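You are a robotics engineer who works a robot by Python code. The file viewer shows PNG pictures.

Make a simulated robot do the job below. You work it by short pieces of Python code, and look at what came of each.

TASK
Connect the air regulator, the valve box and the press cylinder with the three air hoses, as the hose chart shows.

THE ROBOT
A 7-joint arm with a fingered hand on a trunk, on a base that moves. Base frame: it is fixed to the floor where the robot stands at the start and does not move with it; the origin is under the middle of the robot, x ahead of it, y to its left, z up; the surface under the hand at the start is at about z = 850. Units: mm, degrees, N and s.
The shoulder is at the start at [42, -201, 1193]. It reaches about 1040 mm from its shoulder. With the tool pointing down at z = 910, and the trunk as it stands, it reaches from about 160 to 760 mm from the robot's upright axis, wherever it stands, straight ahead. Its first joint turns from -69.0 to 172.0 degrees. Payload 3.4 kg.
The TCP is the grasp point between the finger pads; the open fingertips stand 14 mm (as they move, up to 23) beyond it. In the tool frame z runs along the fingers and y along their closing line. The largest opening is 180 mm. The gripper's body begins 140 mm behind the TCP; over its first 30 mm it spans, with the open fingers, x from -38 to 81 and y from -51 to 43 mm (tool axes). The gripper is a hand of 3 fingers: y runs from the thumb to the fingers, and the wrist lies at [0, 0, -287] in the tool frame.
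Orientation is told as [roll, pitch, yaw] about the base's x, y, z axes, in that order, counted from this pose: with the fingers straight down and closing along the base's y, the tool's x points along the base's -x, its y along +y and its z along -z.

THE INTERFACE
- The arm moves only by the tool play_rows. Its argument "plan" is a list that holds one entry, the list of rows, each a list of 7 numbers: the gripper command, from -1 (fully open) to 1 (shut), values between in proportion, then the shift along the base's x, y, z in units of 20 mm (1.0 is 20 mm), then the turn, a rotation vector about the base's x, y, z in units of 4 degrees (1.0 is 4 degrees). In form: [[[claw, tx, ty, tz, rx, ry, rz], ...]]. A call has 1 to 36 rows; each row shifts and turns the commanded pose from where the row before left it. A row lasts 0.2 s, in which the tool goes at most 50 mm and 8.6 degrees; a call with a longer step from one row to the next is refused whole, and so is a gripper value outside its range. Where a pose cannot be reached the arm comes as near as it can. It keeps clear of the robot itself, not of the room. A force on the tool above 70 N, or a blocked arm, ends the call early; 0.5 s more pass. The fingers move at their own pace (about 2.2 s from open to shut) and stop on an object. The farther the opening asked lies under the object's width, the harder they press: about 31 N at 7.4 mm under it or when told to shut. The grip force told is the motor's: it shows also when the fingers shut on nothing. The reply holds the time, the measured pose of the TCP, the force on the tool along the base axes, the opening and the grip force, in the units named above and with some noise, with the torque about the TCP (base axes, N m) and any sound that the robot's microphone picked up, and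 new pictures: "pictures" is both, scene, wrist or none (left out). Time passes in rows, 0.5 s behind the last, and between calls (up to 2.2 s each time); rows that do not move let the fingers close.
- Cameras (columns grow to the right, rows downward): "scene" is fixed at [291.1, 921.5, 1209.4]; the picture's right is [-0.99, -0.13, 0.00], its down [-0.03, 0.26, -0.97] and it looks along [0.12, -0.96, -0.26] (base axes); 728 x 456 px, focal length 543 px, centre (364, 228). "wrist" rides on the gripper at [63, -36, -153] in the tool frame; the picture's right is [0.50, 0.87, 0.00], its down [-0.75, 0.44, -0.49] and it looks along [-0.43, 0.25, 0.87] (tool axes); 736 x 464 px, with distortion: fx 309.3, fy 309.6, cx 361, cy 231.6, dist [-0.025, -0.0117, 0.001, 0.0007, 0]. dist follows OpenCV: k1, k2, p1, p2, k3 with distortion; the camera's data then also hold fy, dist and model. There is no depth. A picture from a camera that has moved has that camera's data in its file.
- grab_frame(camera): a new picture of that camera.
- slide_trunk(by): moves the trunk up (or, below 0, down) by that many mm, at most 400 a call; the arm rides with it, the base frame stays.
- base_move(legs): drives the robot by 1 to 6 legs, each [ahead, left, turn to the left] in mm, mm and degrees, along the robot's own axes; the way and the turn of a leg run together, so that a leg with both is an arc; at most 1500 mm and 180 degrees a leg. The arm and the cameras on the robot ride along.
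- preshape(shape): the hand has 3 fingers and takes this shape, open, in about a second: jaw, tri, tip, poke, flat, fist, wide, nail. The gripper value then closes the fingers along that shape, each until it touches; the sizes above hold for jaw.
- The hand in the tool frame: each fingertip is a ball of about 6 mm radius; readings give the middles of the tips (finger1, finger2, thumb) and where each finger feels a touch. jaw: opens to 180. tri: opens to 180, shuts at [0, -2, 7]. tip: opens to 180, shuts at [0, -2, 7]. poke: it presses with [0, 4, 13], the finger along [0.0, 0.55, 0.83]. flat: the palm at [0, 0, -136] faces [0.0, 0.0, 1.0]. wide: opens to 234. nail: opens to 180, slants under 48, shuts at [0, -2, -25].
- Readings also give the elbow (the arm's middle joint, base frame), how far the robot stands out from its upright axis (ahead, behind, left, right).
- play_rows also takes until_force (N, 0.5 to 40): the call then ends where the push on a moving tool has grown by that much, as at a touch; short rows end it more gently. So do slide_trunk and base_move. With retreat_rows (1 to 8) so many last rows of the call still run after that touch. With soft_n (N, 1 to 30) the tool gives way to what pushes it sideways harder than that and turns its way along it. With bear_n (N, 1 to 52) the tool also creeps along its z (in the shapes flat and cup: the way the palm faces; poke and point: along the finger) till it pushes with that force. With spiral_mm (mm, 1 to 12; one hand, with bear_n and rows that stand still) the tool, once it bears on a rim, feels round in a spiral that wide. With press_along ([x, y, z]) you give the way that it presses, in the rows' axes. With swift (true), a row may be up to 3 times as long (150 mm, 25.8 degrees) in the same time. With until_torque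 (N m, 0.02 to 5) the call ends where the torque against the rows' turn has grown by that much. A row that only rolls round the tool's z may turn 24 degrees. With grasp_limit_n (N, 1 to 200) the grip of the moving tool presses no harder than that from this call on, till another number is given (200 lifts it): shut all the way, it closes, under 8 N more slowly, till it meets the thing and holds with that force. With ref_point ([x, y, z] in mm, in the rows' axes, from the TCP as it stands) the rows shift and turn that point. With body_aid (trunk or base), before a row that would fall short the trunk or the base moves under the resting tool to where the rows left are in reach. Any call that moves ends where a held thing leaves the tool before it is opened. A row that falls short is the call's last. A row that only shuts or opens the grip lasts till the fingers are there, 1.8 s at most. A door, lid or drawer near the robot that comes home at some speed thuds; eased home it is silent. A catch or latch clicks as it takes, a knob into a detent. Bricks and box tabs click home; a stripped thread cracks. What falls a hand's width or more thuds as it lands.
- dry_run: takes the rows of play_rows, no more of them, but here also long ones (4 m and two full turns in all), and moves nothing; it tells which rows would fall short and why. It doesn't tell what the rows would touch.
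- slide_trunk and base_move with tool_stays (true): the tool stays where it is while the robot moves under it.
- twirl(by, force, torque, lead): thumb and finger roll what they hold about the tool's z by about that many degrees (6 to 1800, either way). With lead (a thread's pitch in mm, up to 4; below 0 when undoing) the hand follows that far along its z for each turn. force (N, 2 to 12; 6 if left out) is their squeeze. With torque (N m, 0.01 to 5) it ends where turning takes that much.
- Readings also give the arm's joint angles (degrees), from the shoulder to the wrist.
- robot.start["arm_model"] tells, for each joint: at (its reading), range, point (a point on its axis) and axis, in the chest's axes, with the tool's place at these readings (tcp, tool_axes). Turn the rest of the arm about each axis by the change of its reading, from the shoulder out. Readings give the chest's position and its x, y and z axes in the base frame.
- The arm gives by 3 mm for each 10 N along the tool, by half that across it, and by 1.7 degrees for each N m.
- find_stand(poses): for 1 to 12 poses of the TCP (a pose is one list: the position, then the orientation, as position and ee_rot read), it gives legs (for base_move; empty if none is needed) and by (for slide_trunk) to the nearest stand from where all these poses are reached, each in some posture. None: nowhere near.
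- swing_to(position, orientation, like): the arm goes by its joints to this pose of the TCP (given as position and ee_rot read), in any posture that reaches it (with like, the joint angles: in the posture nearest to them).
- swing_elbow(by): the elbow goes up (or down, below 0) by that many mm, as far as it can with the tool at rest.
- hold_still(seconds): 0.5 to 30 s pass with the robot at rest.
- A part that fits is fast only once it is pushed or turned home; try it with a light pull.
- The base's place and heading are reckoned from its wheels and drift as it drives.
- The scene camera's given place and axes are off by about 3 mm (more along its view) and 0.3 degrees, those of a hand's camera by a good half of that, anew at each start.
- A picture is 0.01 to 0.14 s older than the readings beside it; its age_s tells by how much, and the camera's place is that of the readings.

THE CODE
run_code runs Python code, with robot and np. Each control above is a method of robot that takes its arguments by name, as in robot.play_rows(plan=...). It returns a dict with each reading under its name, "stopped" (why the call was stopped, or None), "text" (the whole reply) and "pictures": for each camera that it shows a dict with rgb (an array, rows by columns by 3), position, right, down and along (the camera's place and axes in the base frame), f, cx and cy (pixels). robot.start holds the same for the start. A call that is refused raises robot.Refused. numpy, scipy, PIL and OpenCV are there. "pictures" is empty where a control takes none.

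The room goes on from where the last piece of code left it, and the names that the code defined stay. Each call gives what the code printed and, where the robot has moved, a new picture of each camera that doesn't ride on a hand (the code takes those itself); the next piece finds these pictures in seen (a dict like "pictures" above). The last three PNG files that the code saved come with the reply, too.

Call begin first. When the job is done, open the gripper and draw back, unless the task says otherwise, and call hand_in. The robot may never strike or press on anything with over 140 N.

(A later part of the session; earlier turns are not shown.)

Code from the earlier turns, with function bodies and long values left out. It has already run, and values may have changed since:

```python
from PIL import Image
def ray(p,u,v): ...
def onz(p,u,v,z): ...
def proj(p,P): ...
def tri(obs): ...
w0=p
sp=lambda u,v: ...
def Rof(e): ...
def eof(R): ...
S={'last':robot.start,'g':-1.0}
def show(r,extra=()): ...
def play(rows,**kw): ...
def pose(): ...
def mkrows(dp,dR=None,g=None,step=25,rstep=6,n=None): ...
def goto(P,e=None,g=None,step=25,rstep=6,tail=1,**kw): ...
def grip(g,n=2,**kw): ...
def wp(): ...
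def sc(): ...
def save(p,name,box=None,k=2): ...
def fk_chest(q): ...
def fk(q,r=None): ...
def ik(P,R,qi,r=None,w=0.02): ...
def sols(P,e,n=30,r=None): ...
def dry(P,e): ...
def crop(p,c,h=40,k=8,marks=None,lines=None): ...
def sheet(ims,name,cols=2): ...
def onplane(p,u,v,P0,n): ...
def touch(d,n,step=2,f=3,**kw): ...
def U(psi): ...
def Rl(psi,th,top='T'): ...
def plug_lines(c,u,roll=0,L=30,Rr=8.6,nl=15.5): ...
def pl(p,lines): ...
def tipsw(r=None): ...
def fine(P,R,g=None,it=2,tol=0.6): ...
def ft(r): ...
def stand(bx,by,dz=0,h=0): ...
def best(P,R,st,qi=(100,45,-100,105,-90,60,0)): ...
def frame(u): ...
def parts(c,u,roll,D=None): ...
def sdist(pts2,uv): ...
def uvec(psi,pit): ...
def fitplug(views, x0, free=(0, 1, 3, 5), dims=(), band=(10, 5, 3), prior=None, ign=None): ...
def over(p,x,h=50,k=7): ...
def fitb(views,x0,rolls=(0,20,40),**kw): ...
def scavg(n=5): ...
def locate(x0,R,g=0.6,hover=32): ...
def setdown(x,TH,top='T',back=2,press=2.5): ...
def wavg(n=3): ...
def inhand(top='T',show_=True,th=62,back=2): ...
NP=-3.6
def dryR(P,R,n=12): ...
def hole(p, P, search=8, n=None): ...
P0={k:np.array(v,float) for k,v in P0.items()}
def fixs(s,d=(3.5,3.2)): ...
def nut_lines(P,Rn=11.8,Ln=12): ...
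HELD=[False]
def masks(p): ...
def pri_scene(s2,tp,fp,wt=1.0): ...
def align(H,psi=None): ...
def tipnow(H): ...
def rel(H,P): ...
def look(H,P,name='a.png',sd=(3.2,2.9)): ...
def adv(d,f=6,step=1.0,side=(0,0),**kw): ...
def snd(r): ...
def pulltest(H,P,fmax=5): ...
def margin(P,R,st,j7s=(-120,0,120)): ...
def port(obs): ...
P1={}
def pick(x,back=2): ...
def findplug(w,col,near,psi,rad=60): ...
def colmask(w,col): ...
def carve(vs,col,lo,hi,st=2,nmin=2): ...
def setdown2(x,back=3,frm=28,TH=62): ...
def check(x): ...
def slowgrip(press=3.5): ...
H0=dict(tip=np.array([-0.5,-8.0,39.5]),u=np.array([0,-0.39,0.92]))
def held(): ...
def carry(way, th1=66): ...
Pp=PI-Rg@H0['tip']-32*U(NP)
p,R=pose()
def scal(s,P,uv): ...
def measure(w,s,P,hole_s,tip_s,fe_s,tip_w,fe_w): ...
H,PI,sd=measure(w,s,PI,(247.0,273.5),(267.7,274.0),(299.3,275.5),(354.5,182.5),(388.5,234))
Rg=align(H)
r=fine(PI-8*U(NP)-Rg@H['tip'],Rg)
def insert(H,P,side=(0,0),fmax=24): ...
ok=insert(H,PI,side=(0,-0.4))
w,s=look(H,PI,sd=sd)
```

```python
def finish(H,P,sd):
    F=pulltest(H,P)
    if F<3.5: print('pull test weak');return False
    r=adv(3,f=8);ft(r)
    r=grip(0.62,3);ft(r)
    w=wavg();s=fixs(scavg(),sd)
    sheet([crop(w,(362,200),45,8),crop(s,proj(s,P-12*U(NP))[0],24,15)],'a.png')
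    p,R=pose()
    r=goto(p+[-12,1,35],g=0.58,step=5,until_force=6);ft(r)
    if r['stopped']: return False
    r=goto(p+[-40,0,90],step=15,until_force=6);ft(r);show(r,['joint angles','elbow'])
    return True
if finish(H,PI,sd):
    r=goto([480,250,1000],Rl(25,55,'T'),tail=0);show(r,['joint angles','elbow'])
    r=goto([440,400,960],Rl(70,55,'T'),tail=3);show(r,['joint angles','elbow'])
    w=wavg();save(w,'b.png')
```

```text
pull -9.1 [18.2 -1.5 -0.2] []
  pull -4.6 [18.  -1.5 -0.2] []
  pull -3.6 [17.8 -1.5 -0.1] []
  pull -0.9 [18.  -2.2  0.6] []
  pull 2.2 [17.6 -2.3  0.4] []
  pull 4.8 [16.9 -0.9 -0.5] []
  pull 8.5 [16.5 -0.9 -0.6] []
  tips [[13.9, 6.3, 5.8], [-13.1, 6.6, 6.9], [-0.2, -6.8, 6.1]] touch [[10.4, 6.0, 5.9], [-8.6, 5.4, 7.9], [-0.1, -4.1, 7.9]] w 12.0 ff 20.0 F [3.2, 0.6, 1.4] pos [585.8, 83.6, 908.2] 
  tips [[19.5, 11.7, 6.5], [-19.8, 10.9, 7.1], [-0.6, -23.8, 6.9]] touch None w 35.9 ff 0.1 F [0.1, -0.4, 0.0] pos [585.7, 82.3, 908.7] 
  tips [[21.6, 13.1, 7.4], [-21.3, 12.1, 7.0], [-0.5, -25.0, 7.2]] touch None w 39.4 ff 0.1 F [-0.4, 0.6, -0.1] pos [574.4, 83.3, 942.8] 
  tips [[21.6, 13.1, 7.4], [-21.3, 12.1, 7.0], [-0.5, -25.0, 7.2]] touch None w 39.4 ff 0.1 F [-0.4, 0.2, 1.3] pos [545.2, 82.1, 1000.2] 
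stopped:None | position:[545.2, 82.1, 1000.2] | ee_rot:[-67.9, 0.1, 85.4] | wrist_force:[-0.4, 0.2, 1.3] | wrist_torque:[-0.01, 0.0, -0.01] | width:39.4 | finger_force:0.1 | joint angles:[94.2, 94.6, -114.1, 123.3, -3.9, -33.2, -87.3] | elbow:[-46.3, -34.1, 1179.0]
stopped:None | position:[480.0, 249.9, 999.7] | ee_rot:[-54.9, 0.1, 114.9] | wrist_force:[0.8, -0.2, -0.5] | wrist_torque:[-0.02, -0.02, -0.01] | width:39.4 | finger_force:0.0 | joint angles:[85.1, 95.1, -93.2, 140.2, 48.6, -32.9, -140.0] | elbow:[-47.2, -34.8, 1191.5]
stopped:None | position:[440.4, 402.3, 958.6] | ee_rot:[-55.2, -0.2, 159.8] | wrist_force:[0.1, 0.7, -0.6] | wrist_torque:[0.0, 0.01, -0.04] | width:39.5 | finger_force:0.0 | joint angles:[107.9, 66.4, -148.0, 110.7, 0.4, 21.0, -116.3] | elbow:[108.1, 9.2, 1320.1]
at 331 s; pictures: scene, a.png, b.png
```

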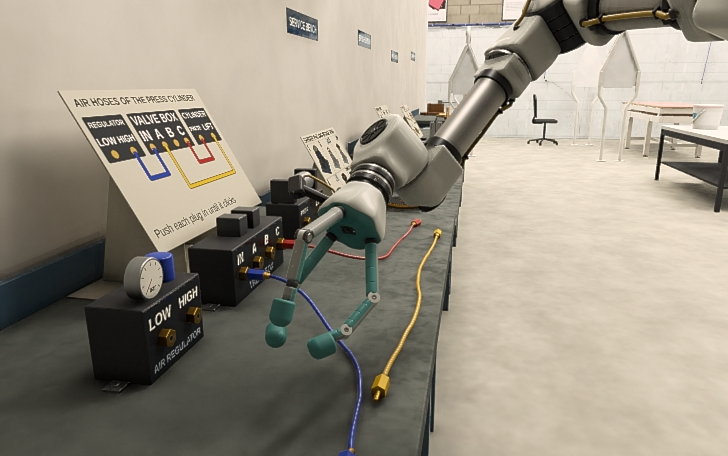

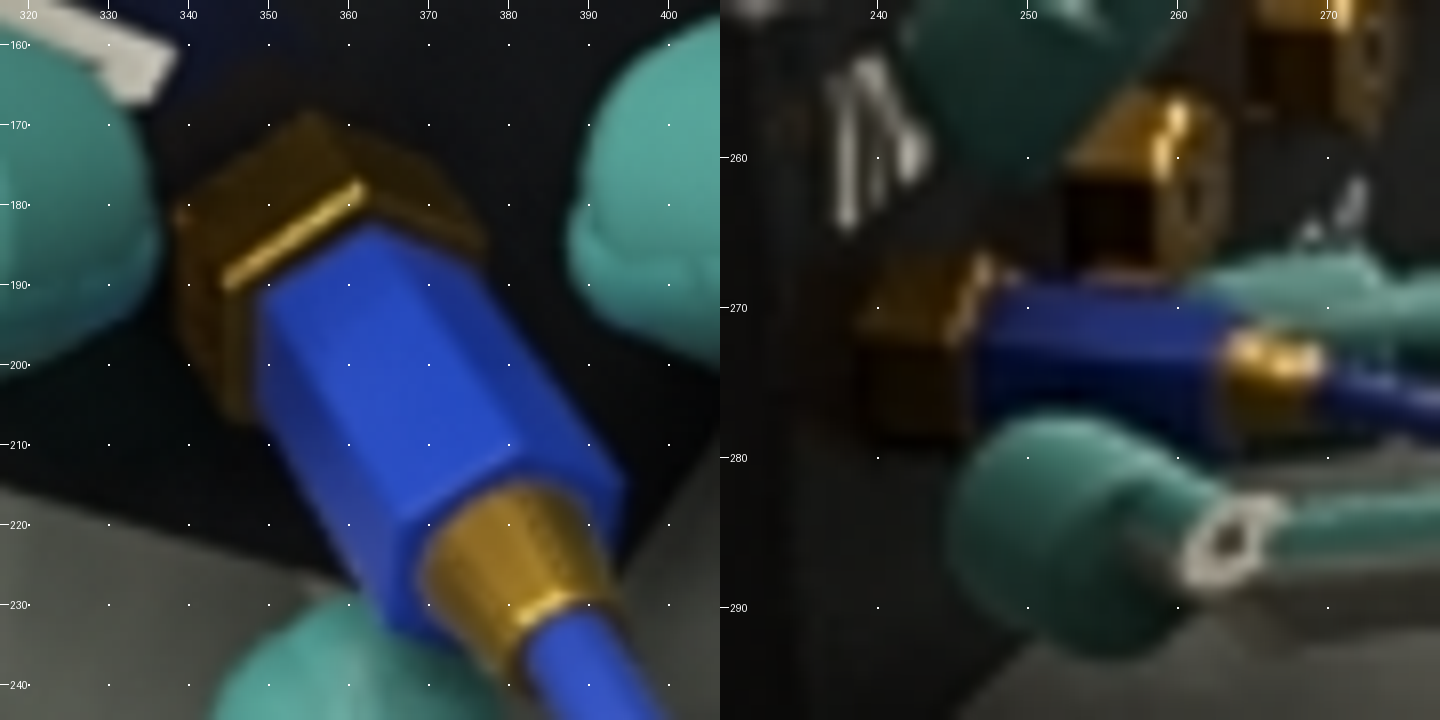

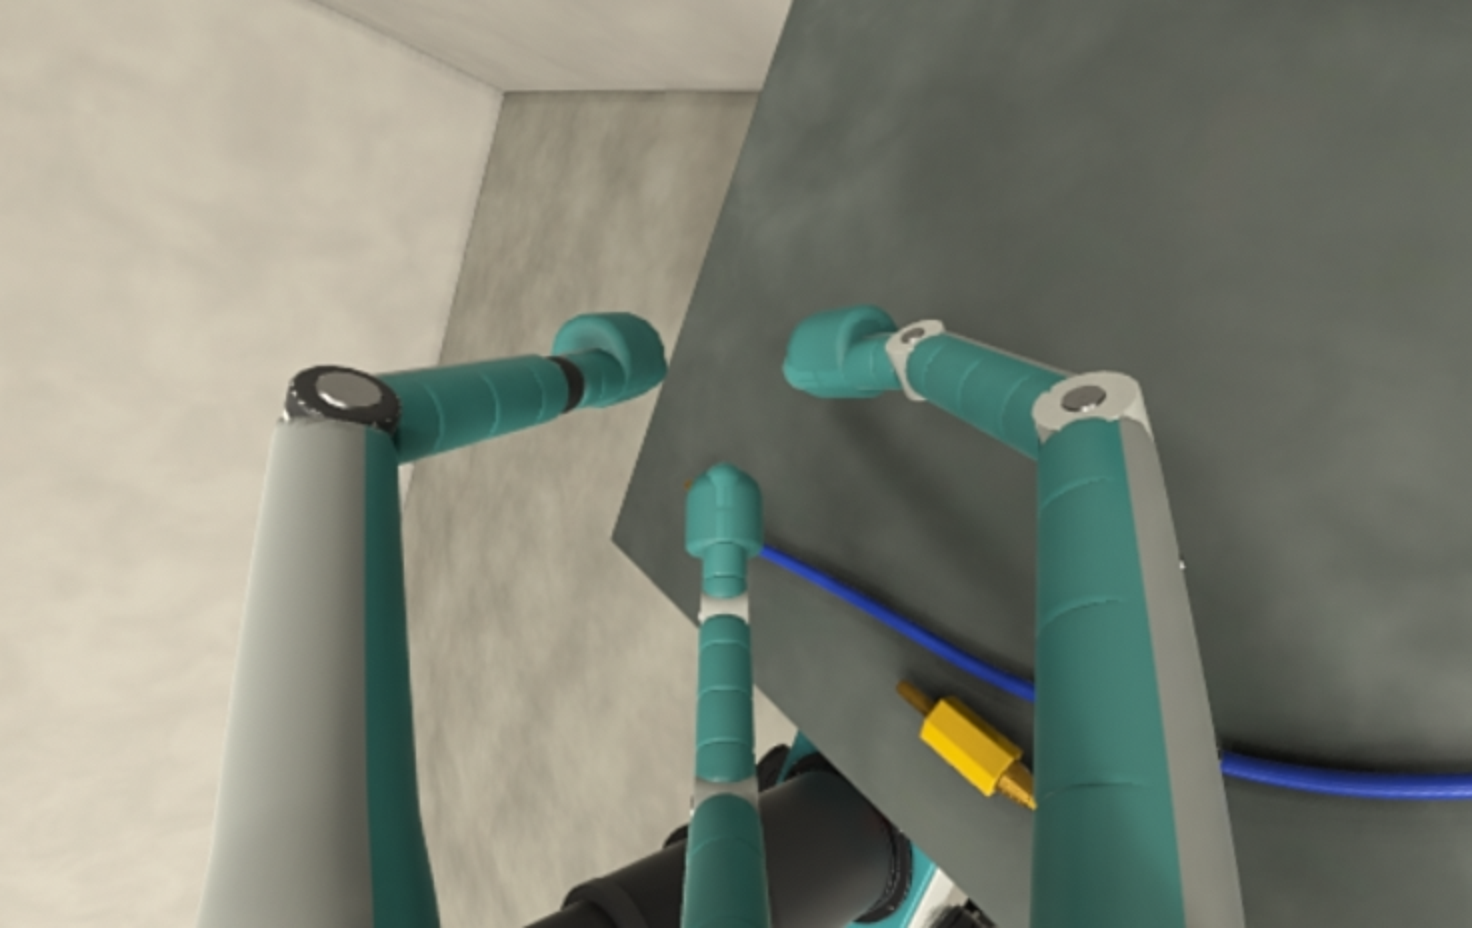

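```python
c=onz(w,362,255,859);print(c,onz(w,342,241,859),onz(w,400,283,854),'corner',onz(w,306,270,850),onz(w,395,0,850))
r=goto(c+[0,-15,60],Rl(92,62,'T'),g=0.6,tail=3);show(r,['joint angles','elbow'])
w=wavg();x0=findplug(w,'b',c,92);x0[2]=858.8
x,er=fitb([w],x0,rolls=(30,),free=(0,1,3));print(x,er)
save(w,'b.png');sheet([over(w,x,50,7)],'a.png',1)
```

```text
[379.2 483.  859. ] [380.4 517.1 859. ] [374.1 432.6 854. ] corner [317.9 575.3 850. ] [633.7 558.2 850. ]
stopped:None | position:[377.9, 467.8, 921.1] | ee_rot:[-62.0, 0.2, -177.8] | wrist_force:[-0.5, -0.4, 1.1] | wrist_torque:[-0.01, 0.0, 0.0] | width:36.0 | finger_force:0.0 | joint angles:[83.5, 60.5, -127.0, 99.6, -9.5, 40.1, -122.5] | elbow:[146.6, 27.7, 1250.4]
[375.3 485.7 858.8  78.2   0.   30. ] 0.178
at 333 s; pictures: scene, b.png, a.png
```

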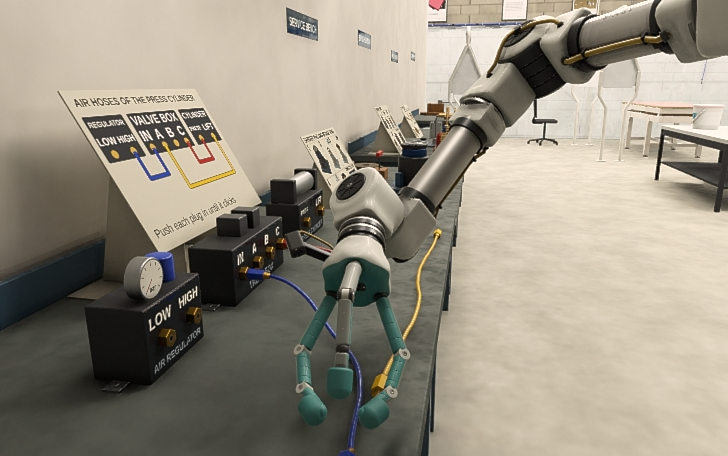

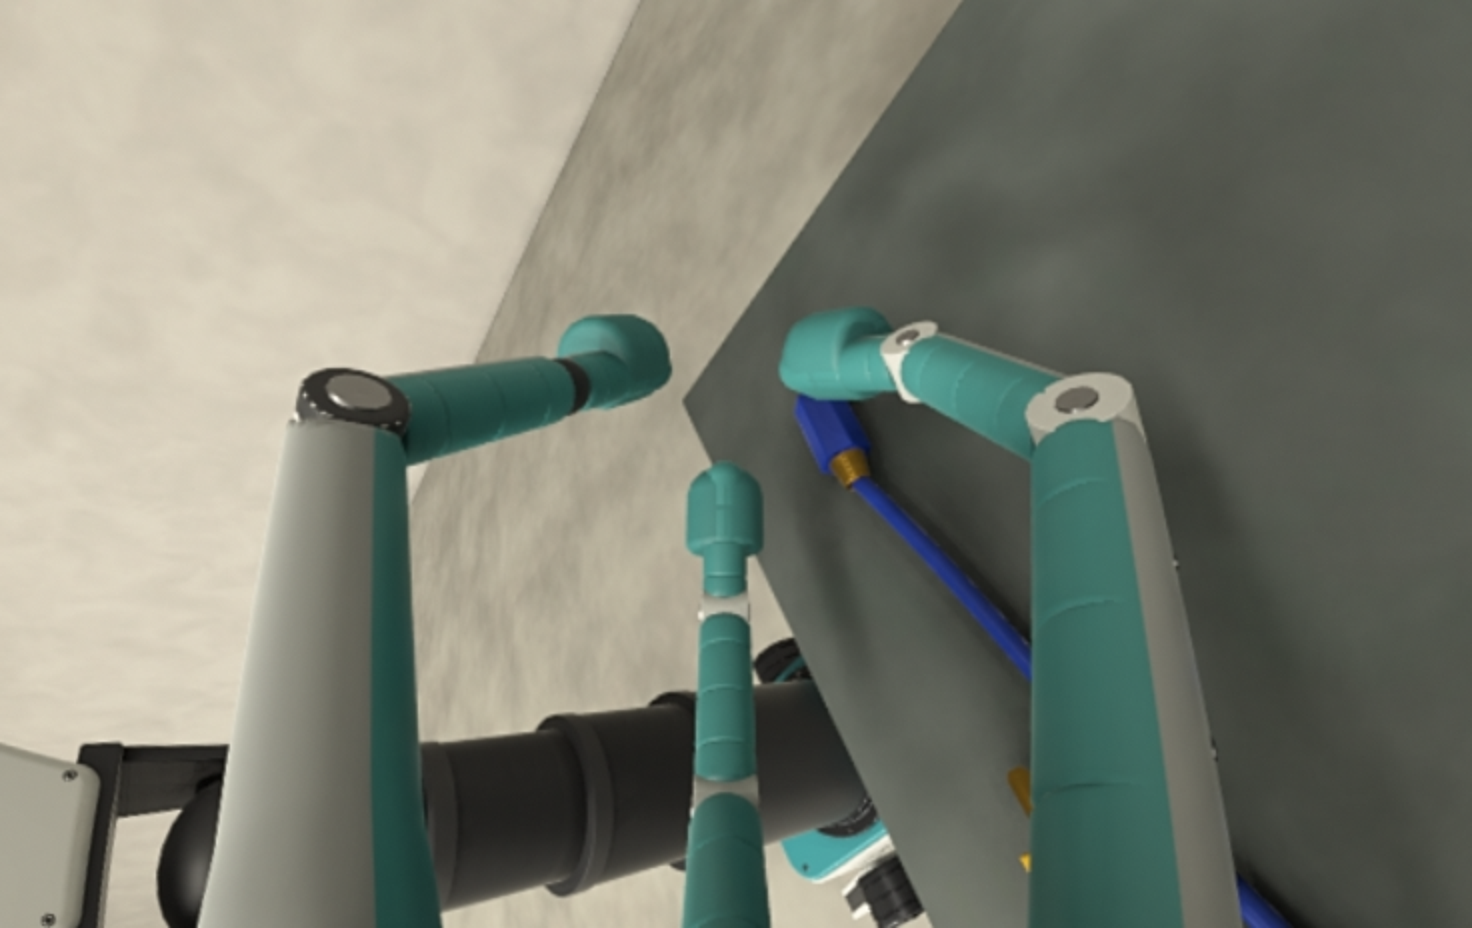

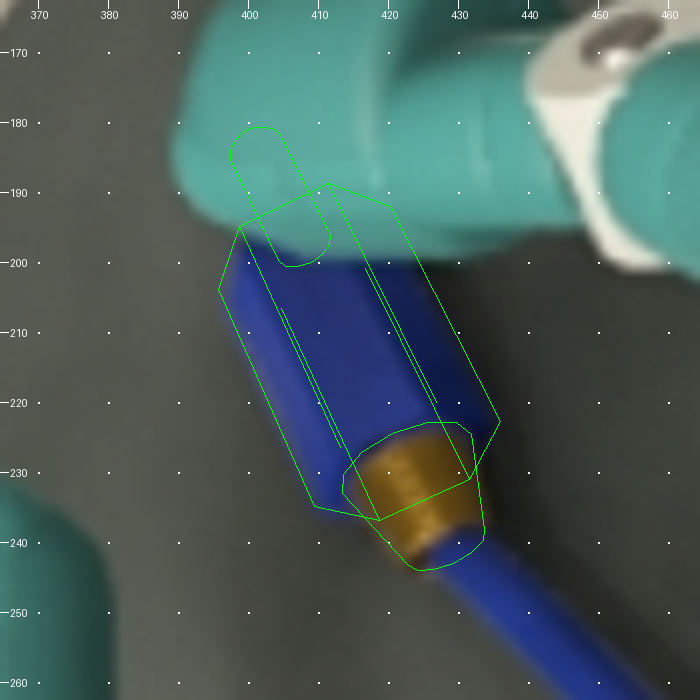

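```python
def locate2(x0,back=18,hover=28):
    R=Rl(x0[3],62,'T');mid=np.array(x0[:3])-back*U(x0[3]);mid[2]=858
    r=fine(mid-R@np.array([0,7.5,7])+[0,0,hover],R,g=0.5);show(r,['joint angles','elbow'])
    w=wavg();x,er=fitb([w],x0,rolls=(30,),free=(0,1,3));print(x,er);return x,w
x,w1=locate2(x)
r=setdown2(x,back=3.5,frm=0)
x,w=check(x);sheet([over(w1,x,50,7),over(w,x,50,7)],'a.png')
```

```text
stopped:None | position:[370.6, 464.5, 895.2] | ee_rot:[-61.9, 0.2, 168.1] | wrist_force:[-1.4, 0.9, 0.3] | wrist_torque:[-0.01, -0.02, 0.01] | width:45.3 | finger_force:0.0 | joint angles:[73.5, 68.1, -120.0, 111.2, -5.9, 21.8, -125.5] | elbow:[96.4, 3.0, 1219.4]
[376.2 484.4 858.8  79.5   0.   30. ] 0.234
  tips [[19.7, 11.5, 8.0], [-19.2, 10.9, 7.4], [0.4, -22.6, 7.1]] touch [[27.2, 19.8, 7.0], [-25.8, 19.6, 6.5], None] w 30.7 ff 0.0 F [-0.1, 1.2, 1.0] pos [374.0, 478.9, 870.1] stopped in row 9: the force on the tool changed by as much as was asked; the commanded pose now lies on the row's line, as far along as the tool got
plug [375.1 483.4 858.8  79.3   0.   30. ] 0.228 centre from side fingers: ahead 3.1 left 0.1 hand heading 79.4
at 341 s; pictures: scene, a.png
```

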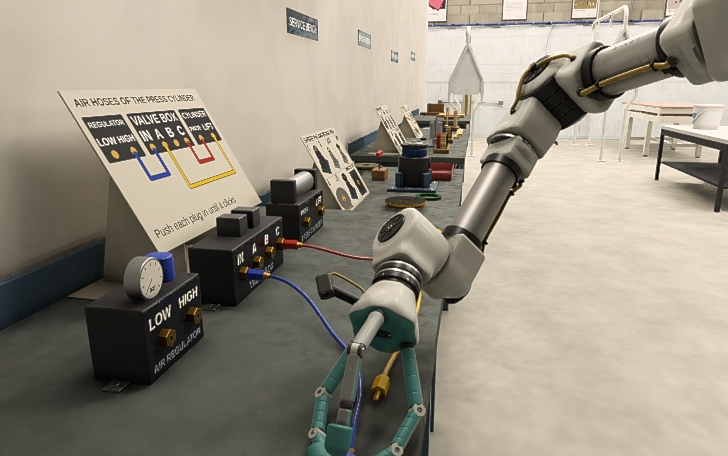

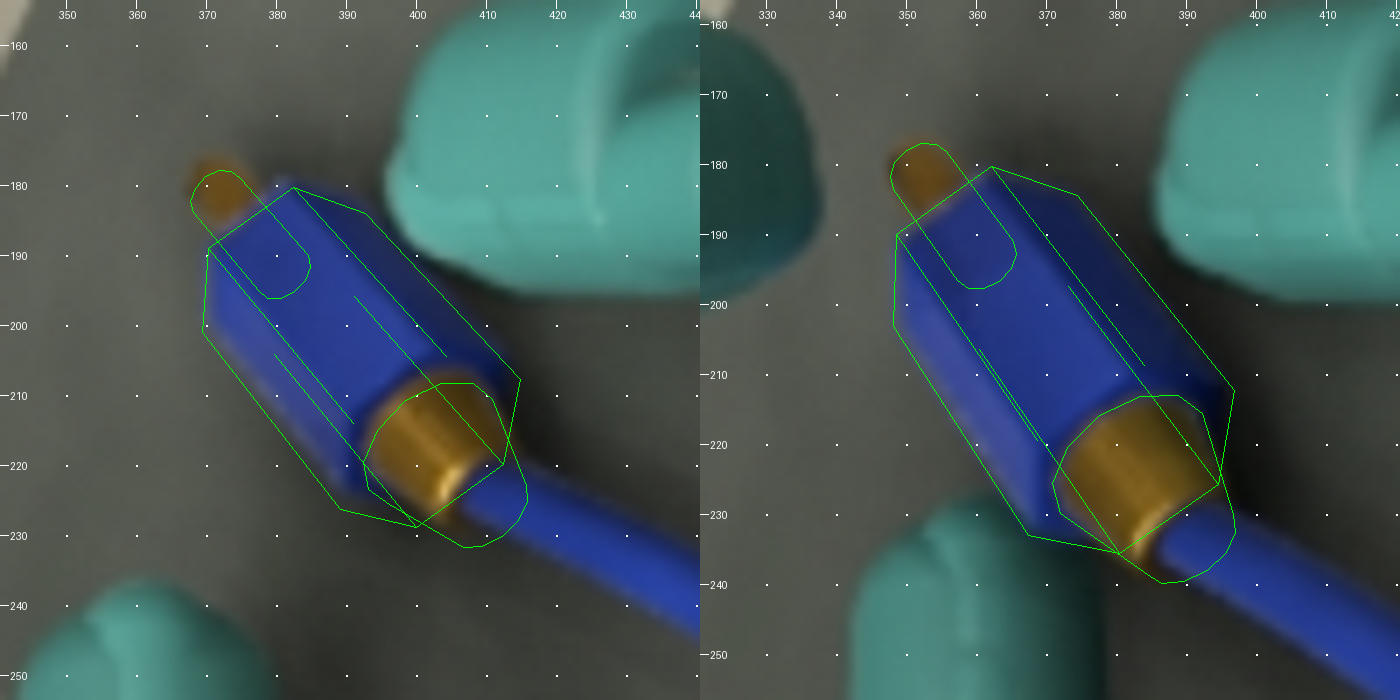

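```python
ok=slowgrip();print(ok)
PH=P1['HIGH']+[0,0.3,0];Rg=Rl(NP,66,'T');Pp=PH-Rg@H0['tip']-32*U(NP);print(Pp)
dryR(Pp,Rg,n=24)
```

```text
tips [[15.8, 8.0, 7.9], [-16.1, 8.4, 7.1], [0.2, -19.2, 7.1]] touch [[22.4, 16.6, 7.9], [-22.6, 16.1, 7.1], None] w 23.9 ff 0.1 F [-0.5, 0.1, 4.0] pos [374.4, 480.8, 868.0] 
4 [857.9 858.  872.8]
  tips [[14.0, 6.2, 7.9], [-14.6, 6.3, 7.1], [-0.4, -10.2, 6.8]] touch [[9.1, 5.8, 7.5], [-9.6, 5.6, 6.1], [0.0, -7.4, 9.1]] w 13.7 ff 4.1 F [-0.3, 0.8, 2.3] pos [375.6, 480.4, 867.0] 
8 [858.2 857.4 872.9]
  tips [[12.8, 6.7, 6.7], [-12.4, 7.3, 7.0], [0.5, -9.9, 6.3]] touch [[9.0, 6.6, 6.3], [-9.1, 5.7, 6.8], [-1.1, -7.1, 8.0]] w 14.2 ff 8.2 F [0.1, 1.0, 2.9] pos [375.6, 480.5, 867.2] 
13 [858.4 857.6 873.1]
  tips [[12.8, 6.7, 6.7], [-12.4, 7.3, 7.0], [0.3, -9.4, 5.4]] touch [[8.8, 6.3, 6.9], [-9.6, 6.1, 6.4], [0.2, -6.2, 6.7]] w 14.5 ff 12.8 F [1.0, 1.1, 2.5] pos [375.6, 480.6, 867.4] 
20 [860.  860.3 871.5]
  tips [[12.0, 4.7, 7.7], [-12.8, 4.4, 7.3], [0.2, -7.8, 6.5]] touch [[9.6, 5.2, 7.4], [-9.7, 5.1, 7.0], [0.4, -4.4, 6.7]] w 13.8 ff 19.7 F [0.8, 1.4, 3.2] pos [373.5, 480.0, 867.7] 
  tips [[11.4, 6.5, 6.9], [-12.5, 5.9, 6.4], [0.3, -6.4, 4.8]] touch [[9.0, 6.0, 7.4], [-10.1, 6.4, 6.6], [-1.1, -3.4, 7.3]] w 13.2 ff 19.4 F [0.2, 1.0, -0.1] pos [374.8, 478.5, 872.2] 
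  tips [[12.3, 7.2, 7.5], [-13.5, 7.9, 6.8], [0.0, -7.2, 5.9]] touch [[8.8, 6.6, 6.9], [-10.2, 6.7, 6.9], [0.4, -4.4, 6.4]] w 12.2 ff 19.8 F [0.1, -1.1, -0.4] pos [374.9, 478.7, 872.4] 
True
[544.7 259.5 909.1]
every row is in reach
at 351 s; pictures: scene, a.png
```

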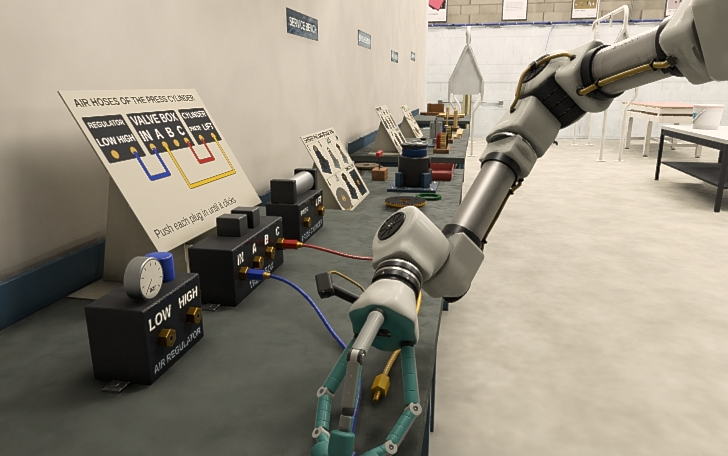

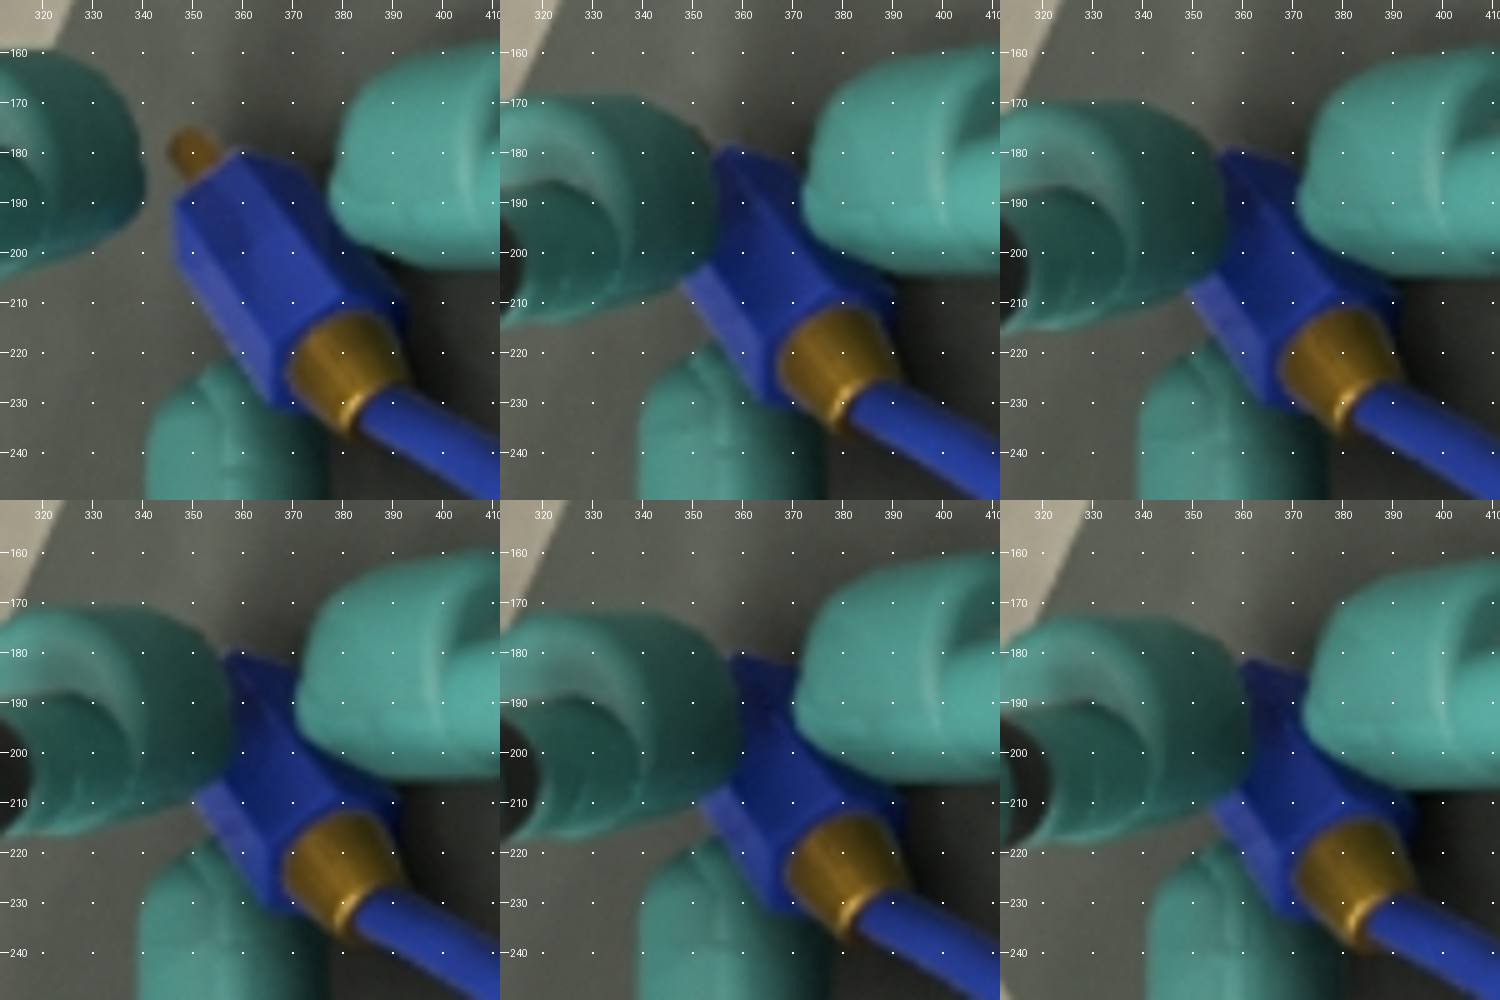

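```python
p,R=pose()
ok=carry([(p+[0,-5,38],79,62),([425,450,912],62,62),([475,390,912],40,63),([515,320,912],15,65),(Pp,NP,66)])
w=wavg();s=fixs(scavg(),sd);ft(S['last'])
sheet([crop(w,(350,185),55,7),crop(s,proj(s,pose()[0]+[25,0,-8])[0],48,8,marks=proj(s,[PH]))],'a.png')
```

```text
stopped:None | position:[375.3, 476.0, 909.8] | ee_rot:[-62.2, 0.0, 169.0] | wrist_force:[0.3, -0.7, 0.3] | wrist_torque:[0.02, 0.01, 0.01] | width:12.2 | finger_force:20.2 | joint angles:[74.7, 67.3, -118.9, 110.8, -9.3, 23.0, -120.6] | elbow:[102.5, 9.2, 1221.5]
stopped:None | position:[425.0, 449.8, 911.8] | ee_rot:[-62.1, -0.1, 152.1] | wrist_force:[-0.4, 1.0, -0.4] | wrist_torque:[-0.03, 0.0, -0.01] | width:11.9 | finger_force:20.5 | joint angles:[61.1, 70.6, -104.0, 116.0, -0.2, 6.7, -124.5] | elbow:[73.8, -1.6, 1198.8]
stopped:None | position:[473.9, 387.2, 912.3] | ee_rot:[-62.6, 0.1, 130.0] | wrist_force:[-0.7, 1.0, 0.0] | wrist_torque:[-0.02, 0.0, -0.01] | width:11.4 | finger_force:20.3 | joint angles:[22.5, 69.2, -61.9, 119.3, -3.5, -12.2, -120.6] | elbow:[11.1, 3.5, 1141.7]
stopped:None | position:[515.9, 320.9, 913.2] | ee_rot:[-65.1, 0.0, 105.1] | wrist_force:[-0.5, -0.5, 0.0] | wrist_torque:[0.0, 0.02, -0.04] | width:11.3 | finger_force:19.8 | joint angles:[5.4, 58.3, -41.9, 119.2, -16.8, -33.4, -109.2] | elbow:[-22.1, 34.3, 1068.7]
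stopped:None | position:[543.1, 258.0, 907.8] | ee_rot:[-66.0, 0.1, 86.4] | wrist_force:[-0.3, -0.1, 0.4] | wrist_torque:[0.04, 0.04, 0.03] | width:11.2 | finger_force:20.7 | joint angles:[5.5, 49.1, -37.8, 115.3, -21.8, -49.1, -105.8] | elbow:[-15.9, 75.7, 1025.6]
  tips [[12.3, 7.2, 7.5], [-13.5, 7.9, 6.8], [0.0, -7.2, 5.9]] touch [[8.9, 6.1, 7.1], [-9.9, 7.6, 7.4], [-0.3, -4.0, 8.2]] w 11.2 ff 20.7 F [-0.3, -0.1, 0.4] pos [543.1, 258.0, 907.8]
at 367 s; pictures: scene, a.png
```

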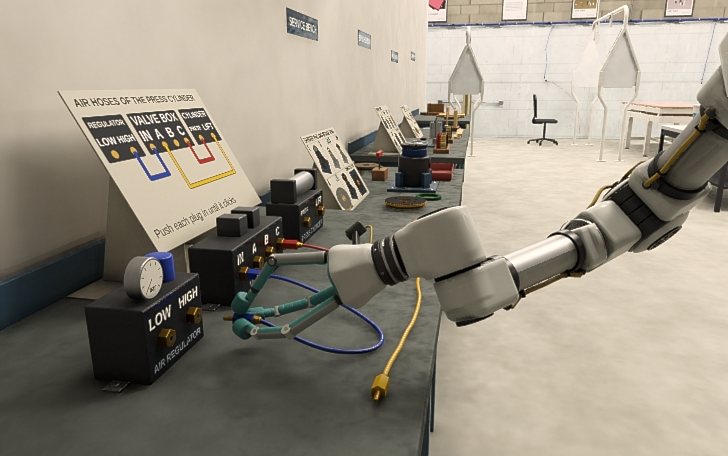

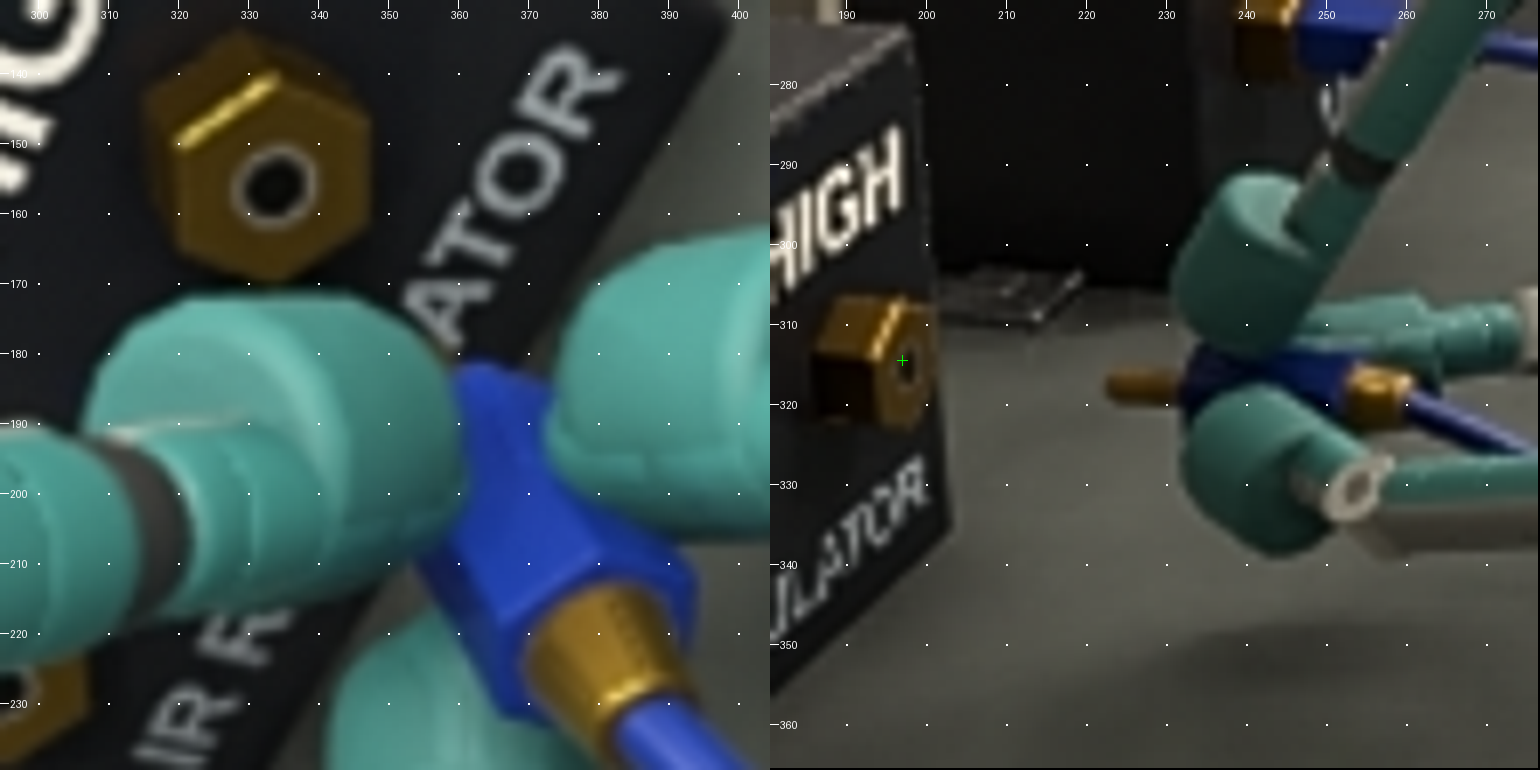

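```python
def measure(w,s,P,hole_s,tip_s,fe_s,tip_w,fe_w):
    uv,sco=hole(w,P);Pn=onplane(w,*uv,P,U(NP));print('hole',uv,sco,'shift',Pn-P)
    s2,sd=scal(s,Pn,hole_s);p,R=pose()
    tip,e1=tri([(s2,*tip_s),(w,*tip_w)]);fe,e2=tri([(s2,*fe_s),(w,*fe_w)]);d=tip-fe;u=d/np.linalg.norm(d)
    print('tri',tip,e1,fe,e2,'len %.1f yaw %.1f pitch %.1f'%(np.linalg.norm(d),np.degrees(np.arctan2(d[1],d[0])),np.degrees(np.arcsin(u[2]))),'tool',R.T@(tip-p),R.T@(fe-p))
    return dict(tip=R.T@(tip-p),u=R.T@u),Pn,sd
def lineup(H,P,sd):
    Rg=align(H);print(eof(Rg))
    r=goto(P-19*U(NP)-Rg@H['tip'],Rg,step=6,rstep=2)
    r=fine(P-10*U(NP)-Rg@H['tip'],Rg);ft(r);print(rel(H,P));show(r,['joint angles','elbow'])
    return look(H,P,sd=sd)
H,PH,sd=measure(w,s,PH,(197.4,315.0),(222.3,317.7),(260.2,319.6),(353.5,183),(386.5,233));print(H,sd)
w,s=lineup(H,PH,sd)
```

```text
hole [333.9 156.3] 34.9 shift [-0.1 -1.6 -0.3]
tri [578.7 255.7 898.6] [0.3 0.3] [524.3 257.5 900.5] [0.6 0.6] len 54.5 yaw -1.9 pitch -1.9 tool [ 0.  -6.1 36.3] [  1.7  14.3 -14.1]
{'tip': array([ 0. , -6.1, 36.3]), 'u': array([-0. , -0.4,  0.9])} (np.float64(2.814230240406374), np.float64(4.711458748255723))
[-67.9   0.1  84.7]
  tips [[12.3, 7.2, 7.5], [-13.5, 7.9, 6.8], [0.0, -7.2, 5.9]] touch [[9.4, 7.2, 7.0], [-9.7, 7.2, 7.7], [-0.4, -4.0, 8.3]] w 11.2 ff 19.4 F [0.0, 0.9, 0.8] pos [569.9, 258.0, 908.3] 
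[-10.2   0.1   0.3]
stopped:None | position:[569.9, 258.0, 908.3] | ee_rot:[-67.9, 0.0, 84.7] | wrist_force:[0.0, 0.9, 0.8] | wrist_torque:[-0.01, -0.02, -0.02] | width:11.2 | finger_force:19.4 | joint angles:[9.2, 46.5, -38.1, 112.9, -22.5, -50.0, -106.5] | elbow:[6.0, 86.3, 997.5]
at 370 s; pictures: scene, a.png
```

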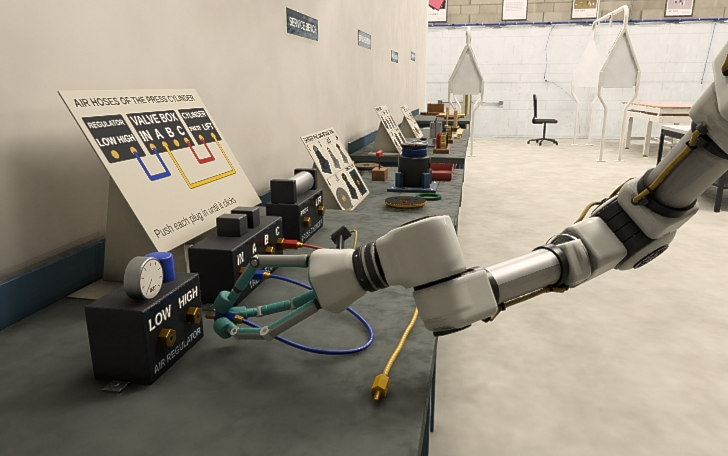

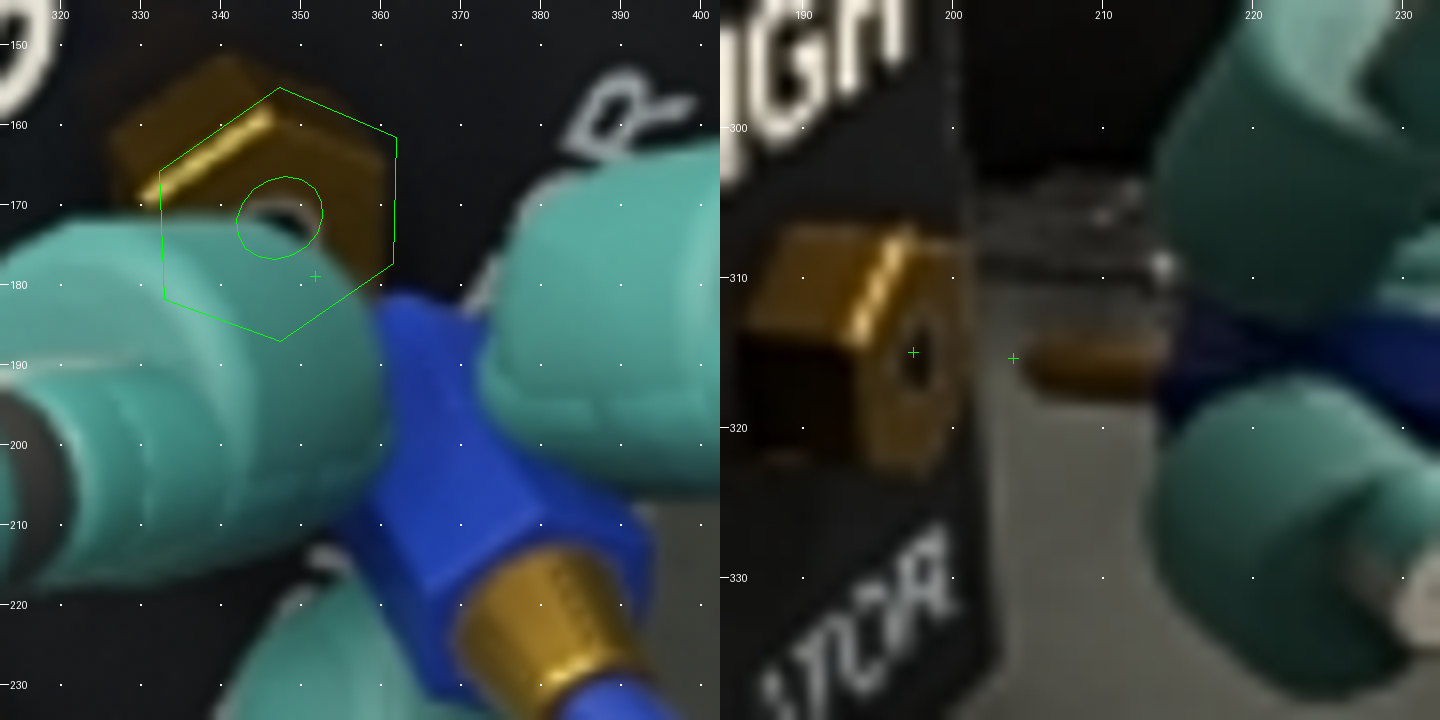

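```python
ok=insert(H,PH,side=(0.6,0.4));print(ok);show(S['last'],['joint angles','elbow'])
if ok: finish(H,PH,sd)
else: w,s=look(H,PH,sd=sd)
```

```text
[-4.5  0.5  1.8] [-0.2, 0.6, -0.9] None
[6.4 1.8 1.1] [-3.6, 1.9, 0.9] None
[ 8.9  1.4 -0. ] [-2.3  2.3  0.7] 11.3 [] 
[ 9.6  0.9 -0.5] [-4.1  2.3  2.1] 11.3 [] 
[11.6  1.   0.3] [-6.7  1.3  1.7] 11.3 [] 
[13.3  0.4  1.3] [-10.2   2.5   2. ] 11.9 [] 
[13.8  0.9  2.1] [-11.7   2.9   2.1] 11.5 [] 
[18.3  0.9  0.2] [-10.3   3.7   3.9] 12.3 ['heard: snap'] 
True
stopped:None | position:[598.4, 256.9, 908.3] | ee_rot:[-67.8, 0.0, 84.9] | wrist_force:[-10.3, 3.7, 3.9] | wrist_torque:[0.06, 0.09, 0.02] | width:12.3 | finger_force:19.8 | joint angles:[14.0, 45.1, -39.5, 108.5, -19.6, -48.4, -108.1] | elbow:[27.0, 94.1, 997.7]
  pull -8.2 [18.2  0.9  0.2] []
  pull -5.4 [18.   1.1  0.4] []
  pull -3.1 [16.4  1.3  0.7] []
  pull -0.2 [16.1  1.2  0.7] []
  pull 3.2 [15.9  1.2  0.7] []
  pull 6.5 [16.7  0.   2.7] []
  tips [[11.8, 7.5, 6.6], [-12.6, 8.0, 7.0], [0.3, -7.6, 6.2]] touch [[9.1, 7.7, 7.0], [-10.1, 7.9, 6.5], [-0.1, -2.3, 8.4]] w 11.5 ff 19.7 F [0.1, 2.9, 0.1] pos [597.2, 256.2, 910.8] 
  tips [[19.5, 12.1, 6.8], [-20.3, 11.6, 7.4], [0.1, -22.7, 8.4]] touch None w 33.4 ff 0.0 F [-0.4, 0.0, -0.1] pos [596.4, 254.6, 908.3] 
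  tips [[21.8, 12.5, 6.9], [-22.1, 13.4, 6.4], [0.6, -25.1, 8.9]] touch None w 37.1 ff 0.0 F [-0.5, 0.0, -0.1] pos [584.7, 257.6, 943.3] 
  tips [[21.8, 12.5, 6.9], [-22.1, 13.4, 6.4], [0.6, -25.1, 8.9]] touch None w 37.1 ff 0.0 F [-0.1, 0.0, -0.6] pos [556.7, 253.1, 998.6] 
stopped:None | position:[556.7, 253.1, 998.6] | ee_rot:[-68.0, 0.1, 84.8] | wrist_force:[-0.1, 0.0, -0.6] | wrist_torque:[0.03, 0.0, 0.02] | width:37.1 | finger_force:0.0 | joint angles:[14.0, 53.5, -37.1, 125.7, -11.3, -60.2, -110.8] | elbow:[17.0, 56.1, 1040.7]
at 395 s; pictures: scene, a.png
```

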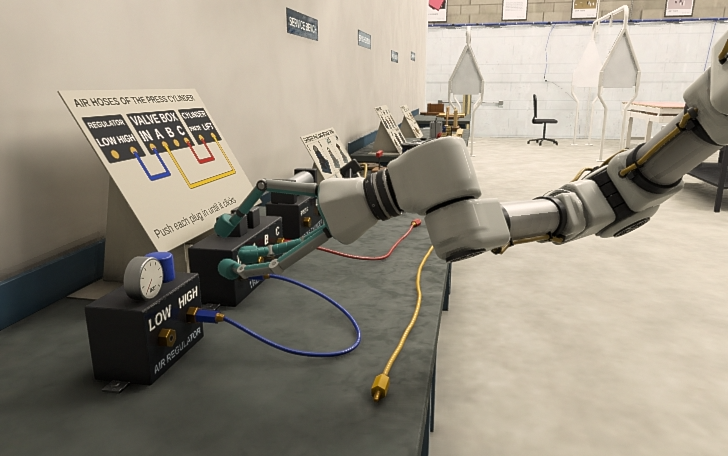

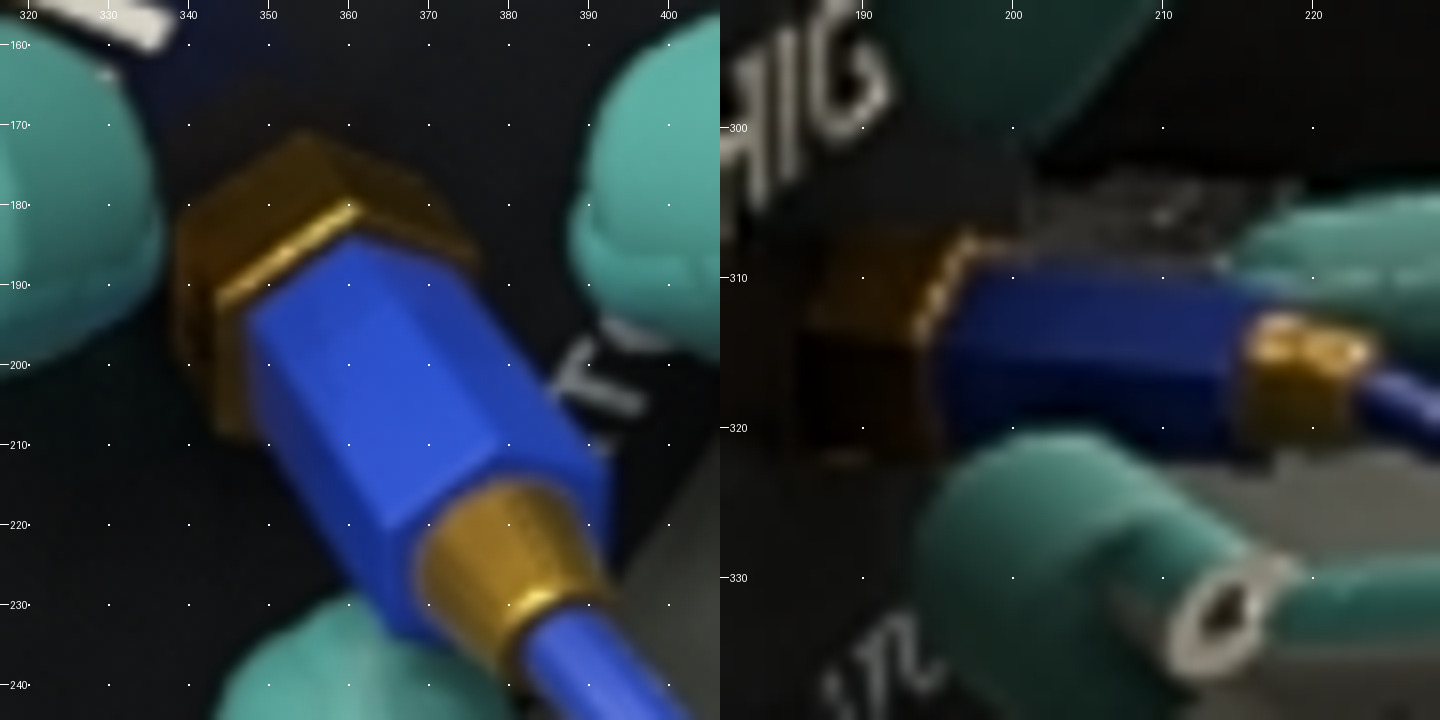

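```python
print('bench right end',onz(w0,80,150,850),onz(w0,105,10,850),onz(w0,55,255,850))
r=robot.swing_elbow(by=160);S['last']=r;show(r,['joint angles','elbow'])
r=goto([520,250,1020],Rl(NP,62,'T'));show(r,['joint angles','elbow'])
r=robot.base_move(legs=[[-10,-335,0]]);S['last']=r;show(r,['joint angles','elbow','robot x, y, heading'])
W={}
for k,P,ps in (('a',[510,-200,960],NP),('b',[505,-280,925],NP),('c',[490,-350,950],-20),('d',[490,-400,925],-20)):
    r=goto(P,Rl(ps,62,'T'),g=0.3,tail=4,step=20);show(r,['joint angles','elbow']);W[k]=wavg(2)
    if r['stopped']:break
sheet([Image.fromarray(W[k]['rgb']) for k in W],'a.png')
```

```text
bench right end [ 636.1 -626.8  850. ] [ 421.4 -623.   850. ] [ 880.6 -651.8  850. ]
stopped:None | position:[555.5, 253.3, 999.4] | ee_rot:[-68.1, 0.1, 84.7] | wrist_force:[-0.5, -0.8, -0.4] | wrist_torque:[0.0, 0.0, 0.01] | width:37.2 | finger_force:0.1 | joint angles:[65.7, 70.2, -100.3, 125.1, -14.8, -61.1, -76.5] | elbow:[79.0, -0.6, 1195.9]
stopped:None | position:[522.2, 248.7, 1019.1] | ee_rot:[-62.0, 0.1, 86.5] | wrist_force:[-0.2, 1.1, -2.1] | wrist_torque:[-0.02, 0.0, 0.02] | width:37.2 | finger_force:0.0 | joint angles:[70.7, 76.7, -99.0, 134.9, -1.7, -61.1, -85.8] | elbow:[51.1, -18.0, 1214.6]
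stopped:None | position:[510.6, -82.0, 1020.1] | ee_rot:[-62.0, 0.2, 86.6] | wrist_force:[0.1, 0.5, -0.5] | wrist_torque:[-0.01, -0.02, -0.01] | width:37.2 | finger_force:0.1 | joint angles:[70.7, 76.4, -99.0, 135.0, -1.7, -61.6, -85.9] | elbow:[44.4, -349.8, 1215.1] | robot x, y, heading:[-96.5, 220.3, -0.2]
stopped:None | position:[508.8, -202.6, 960.9] | ee_rot:[-62.0, 0.2, 86.6] | wrist_force:[0.3, 0.1, -0.5] | wrist_torque:[-0.01, 0.0, -0.01] | width:62.0 | finger_force:0.2 | joint angles:[65.9, 87.6, -100.2, 121.9, -13.2, -38.1, -77.6] | elbow:[-28.3, -364.9, 1229.6]
stopped:None | position:[505.6, -278.8, 923.3] | ee_rot:[-61.9, -0.4, 86.0] | wrist_force:[0.0, 0.6, 0.2] | wrist_torque:[-0.02, 0.03, 0.0] | width:62.0 | finger_force:0.0 | joint angles:[63.4, 91.2, -100.2, 110.1, -26.7, -24.5, -63.2] | elbow:[-50.4, -367.6, 1230.4]
stopped:None | position:[491.6, -351.5, 949.0] | ee_rot:[-61.7, -0.1, 70.2] | wrist_force:[-0.2, 0.1, -0.3] | wrist_torque:[0.03, 0.0, 0.0] | width:62.0 | finger_force:0.1 | joint angles:[63.0, 93.9, -96.1, 115.7, -9.1, -39.6, -72.3] | elbow:[-67.1, -365.1, 1228.4]
stopped:None | position:[486.9, -400.7, 925.8] | ee_rot:[-62.3, 0.3, 70.2] | wrist_force:[0.4, 0.2, 0.3] | wrist_torque:[0.0, 0.0, 0.02] | width:62.0 | finger_force:0.1 | joint angles:[62.2, 95.3, -97.2, 107.9, -16.4, -31.3, -65.0] | elbow:[-69.0, -369.2, 1227.3]
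at 410 s; pictures: scene, a.png
```

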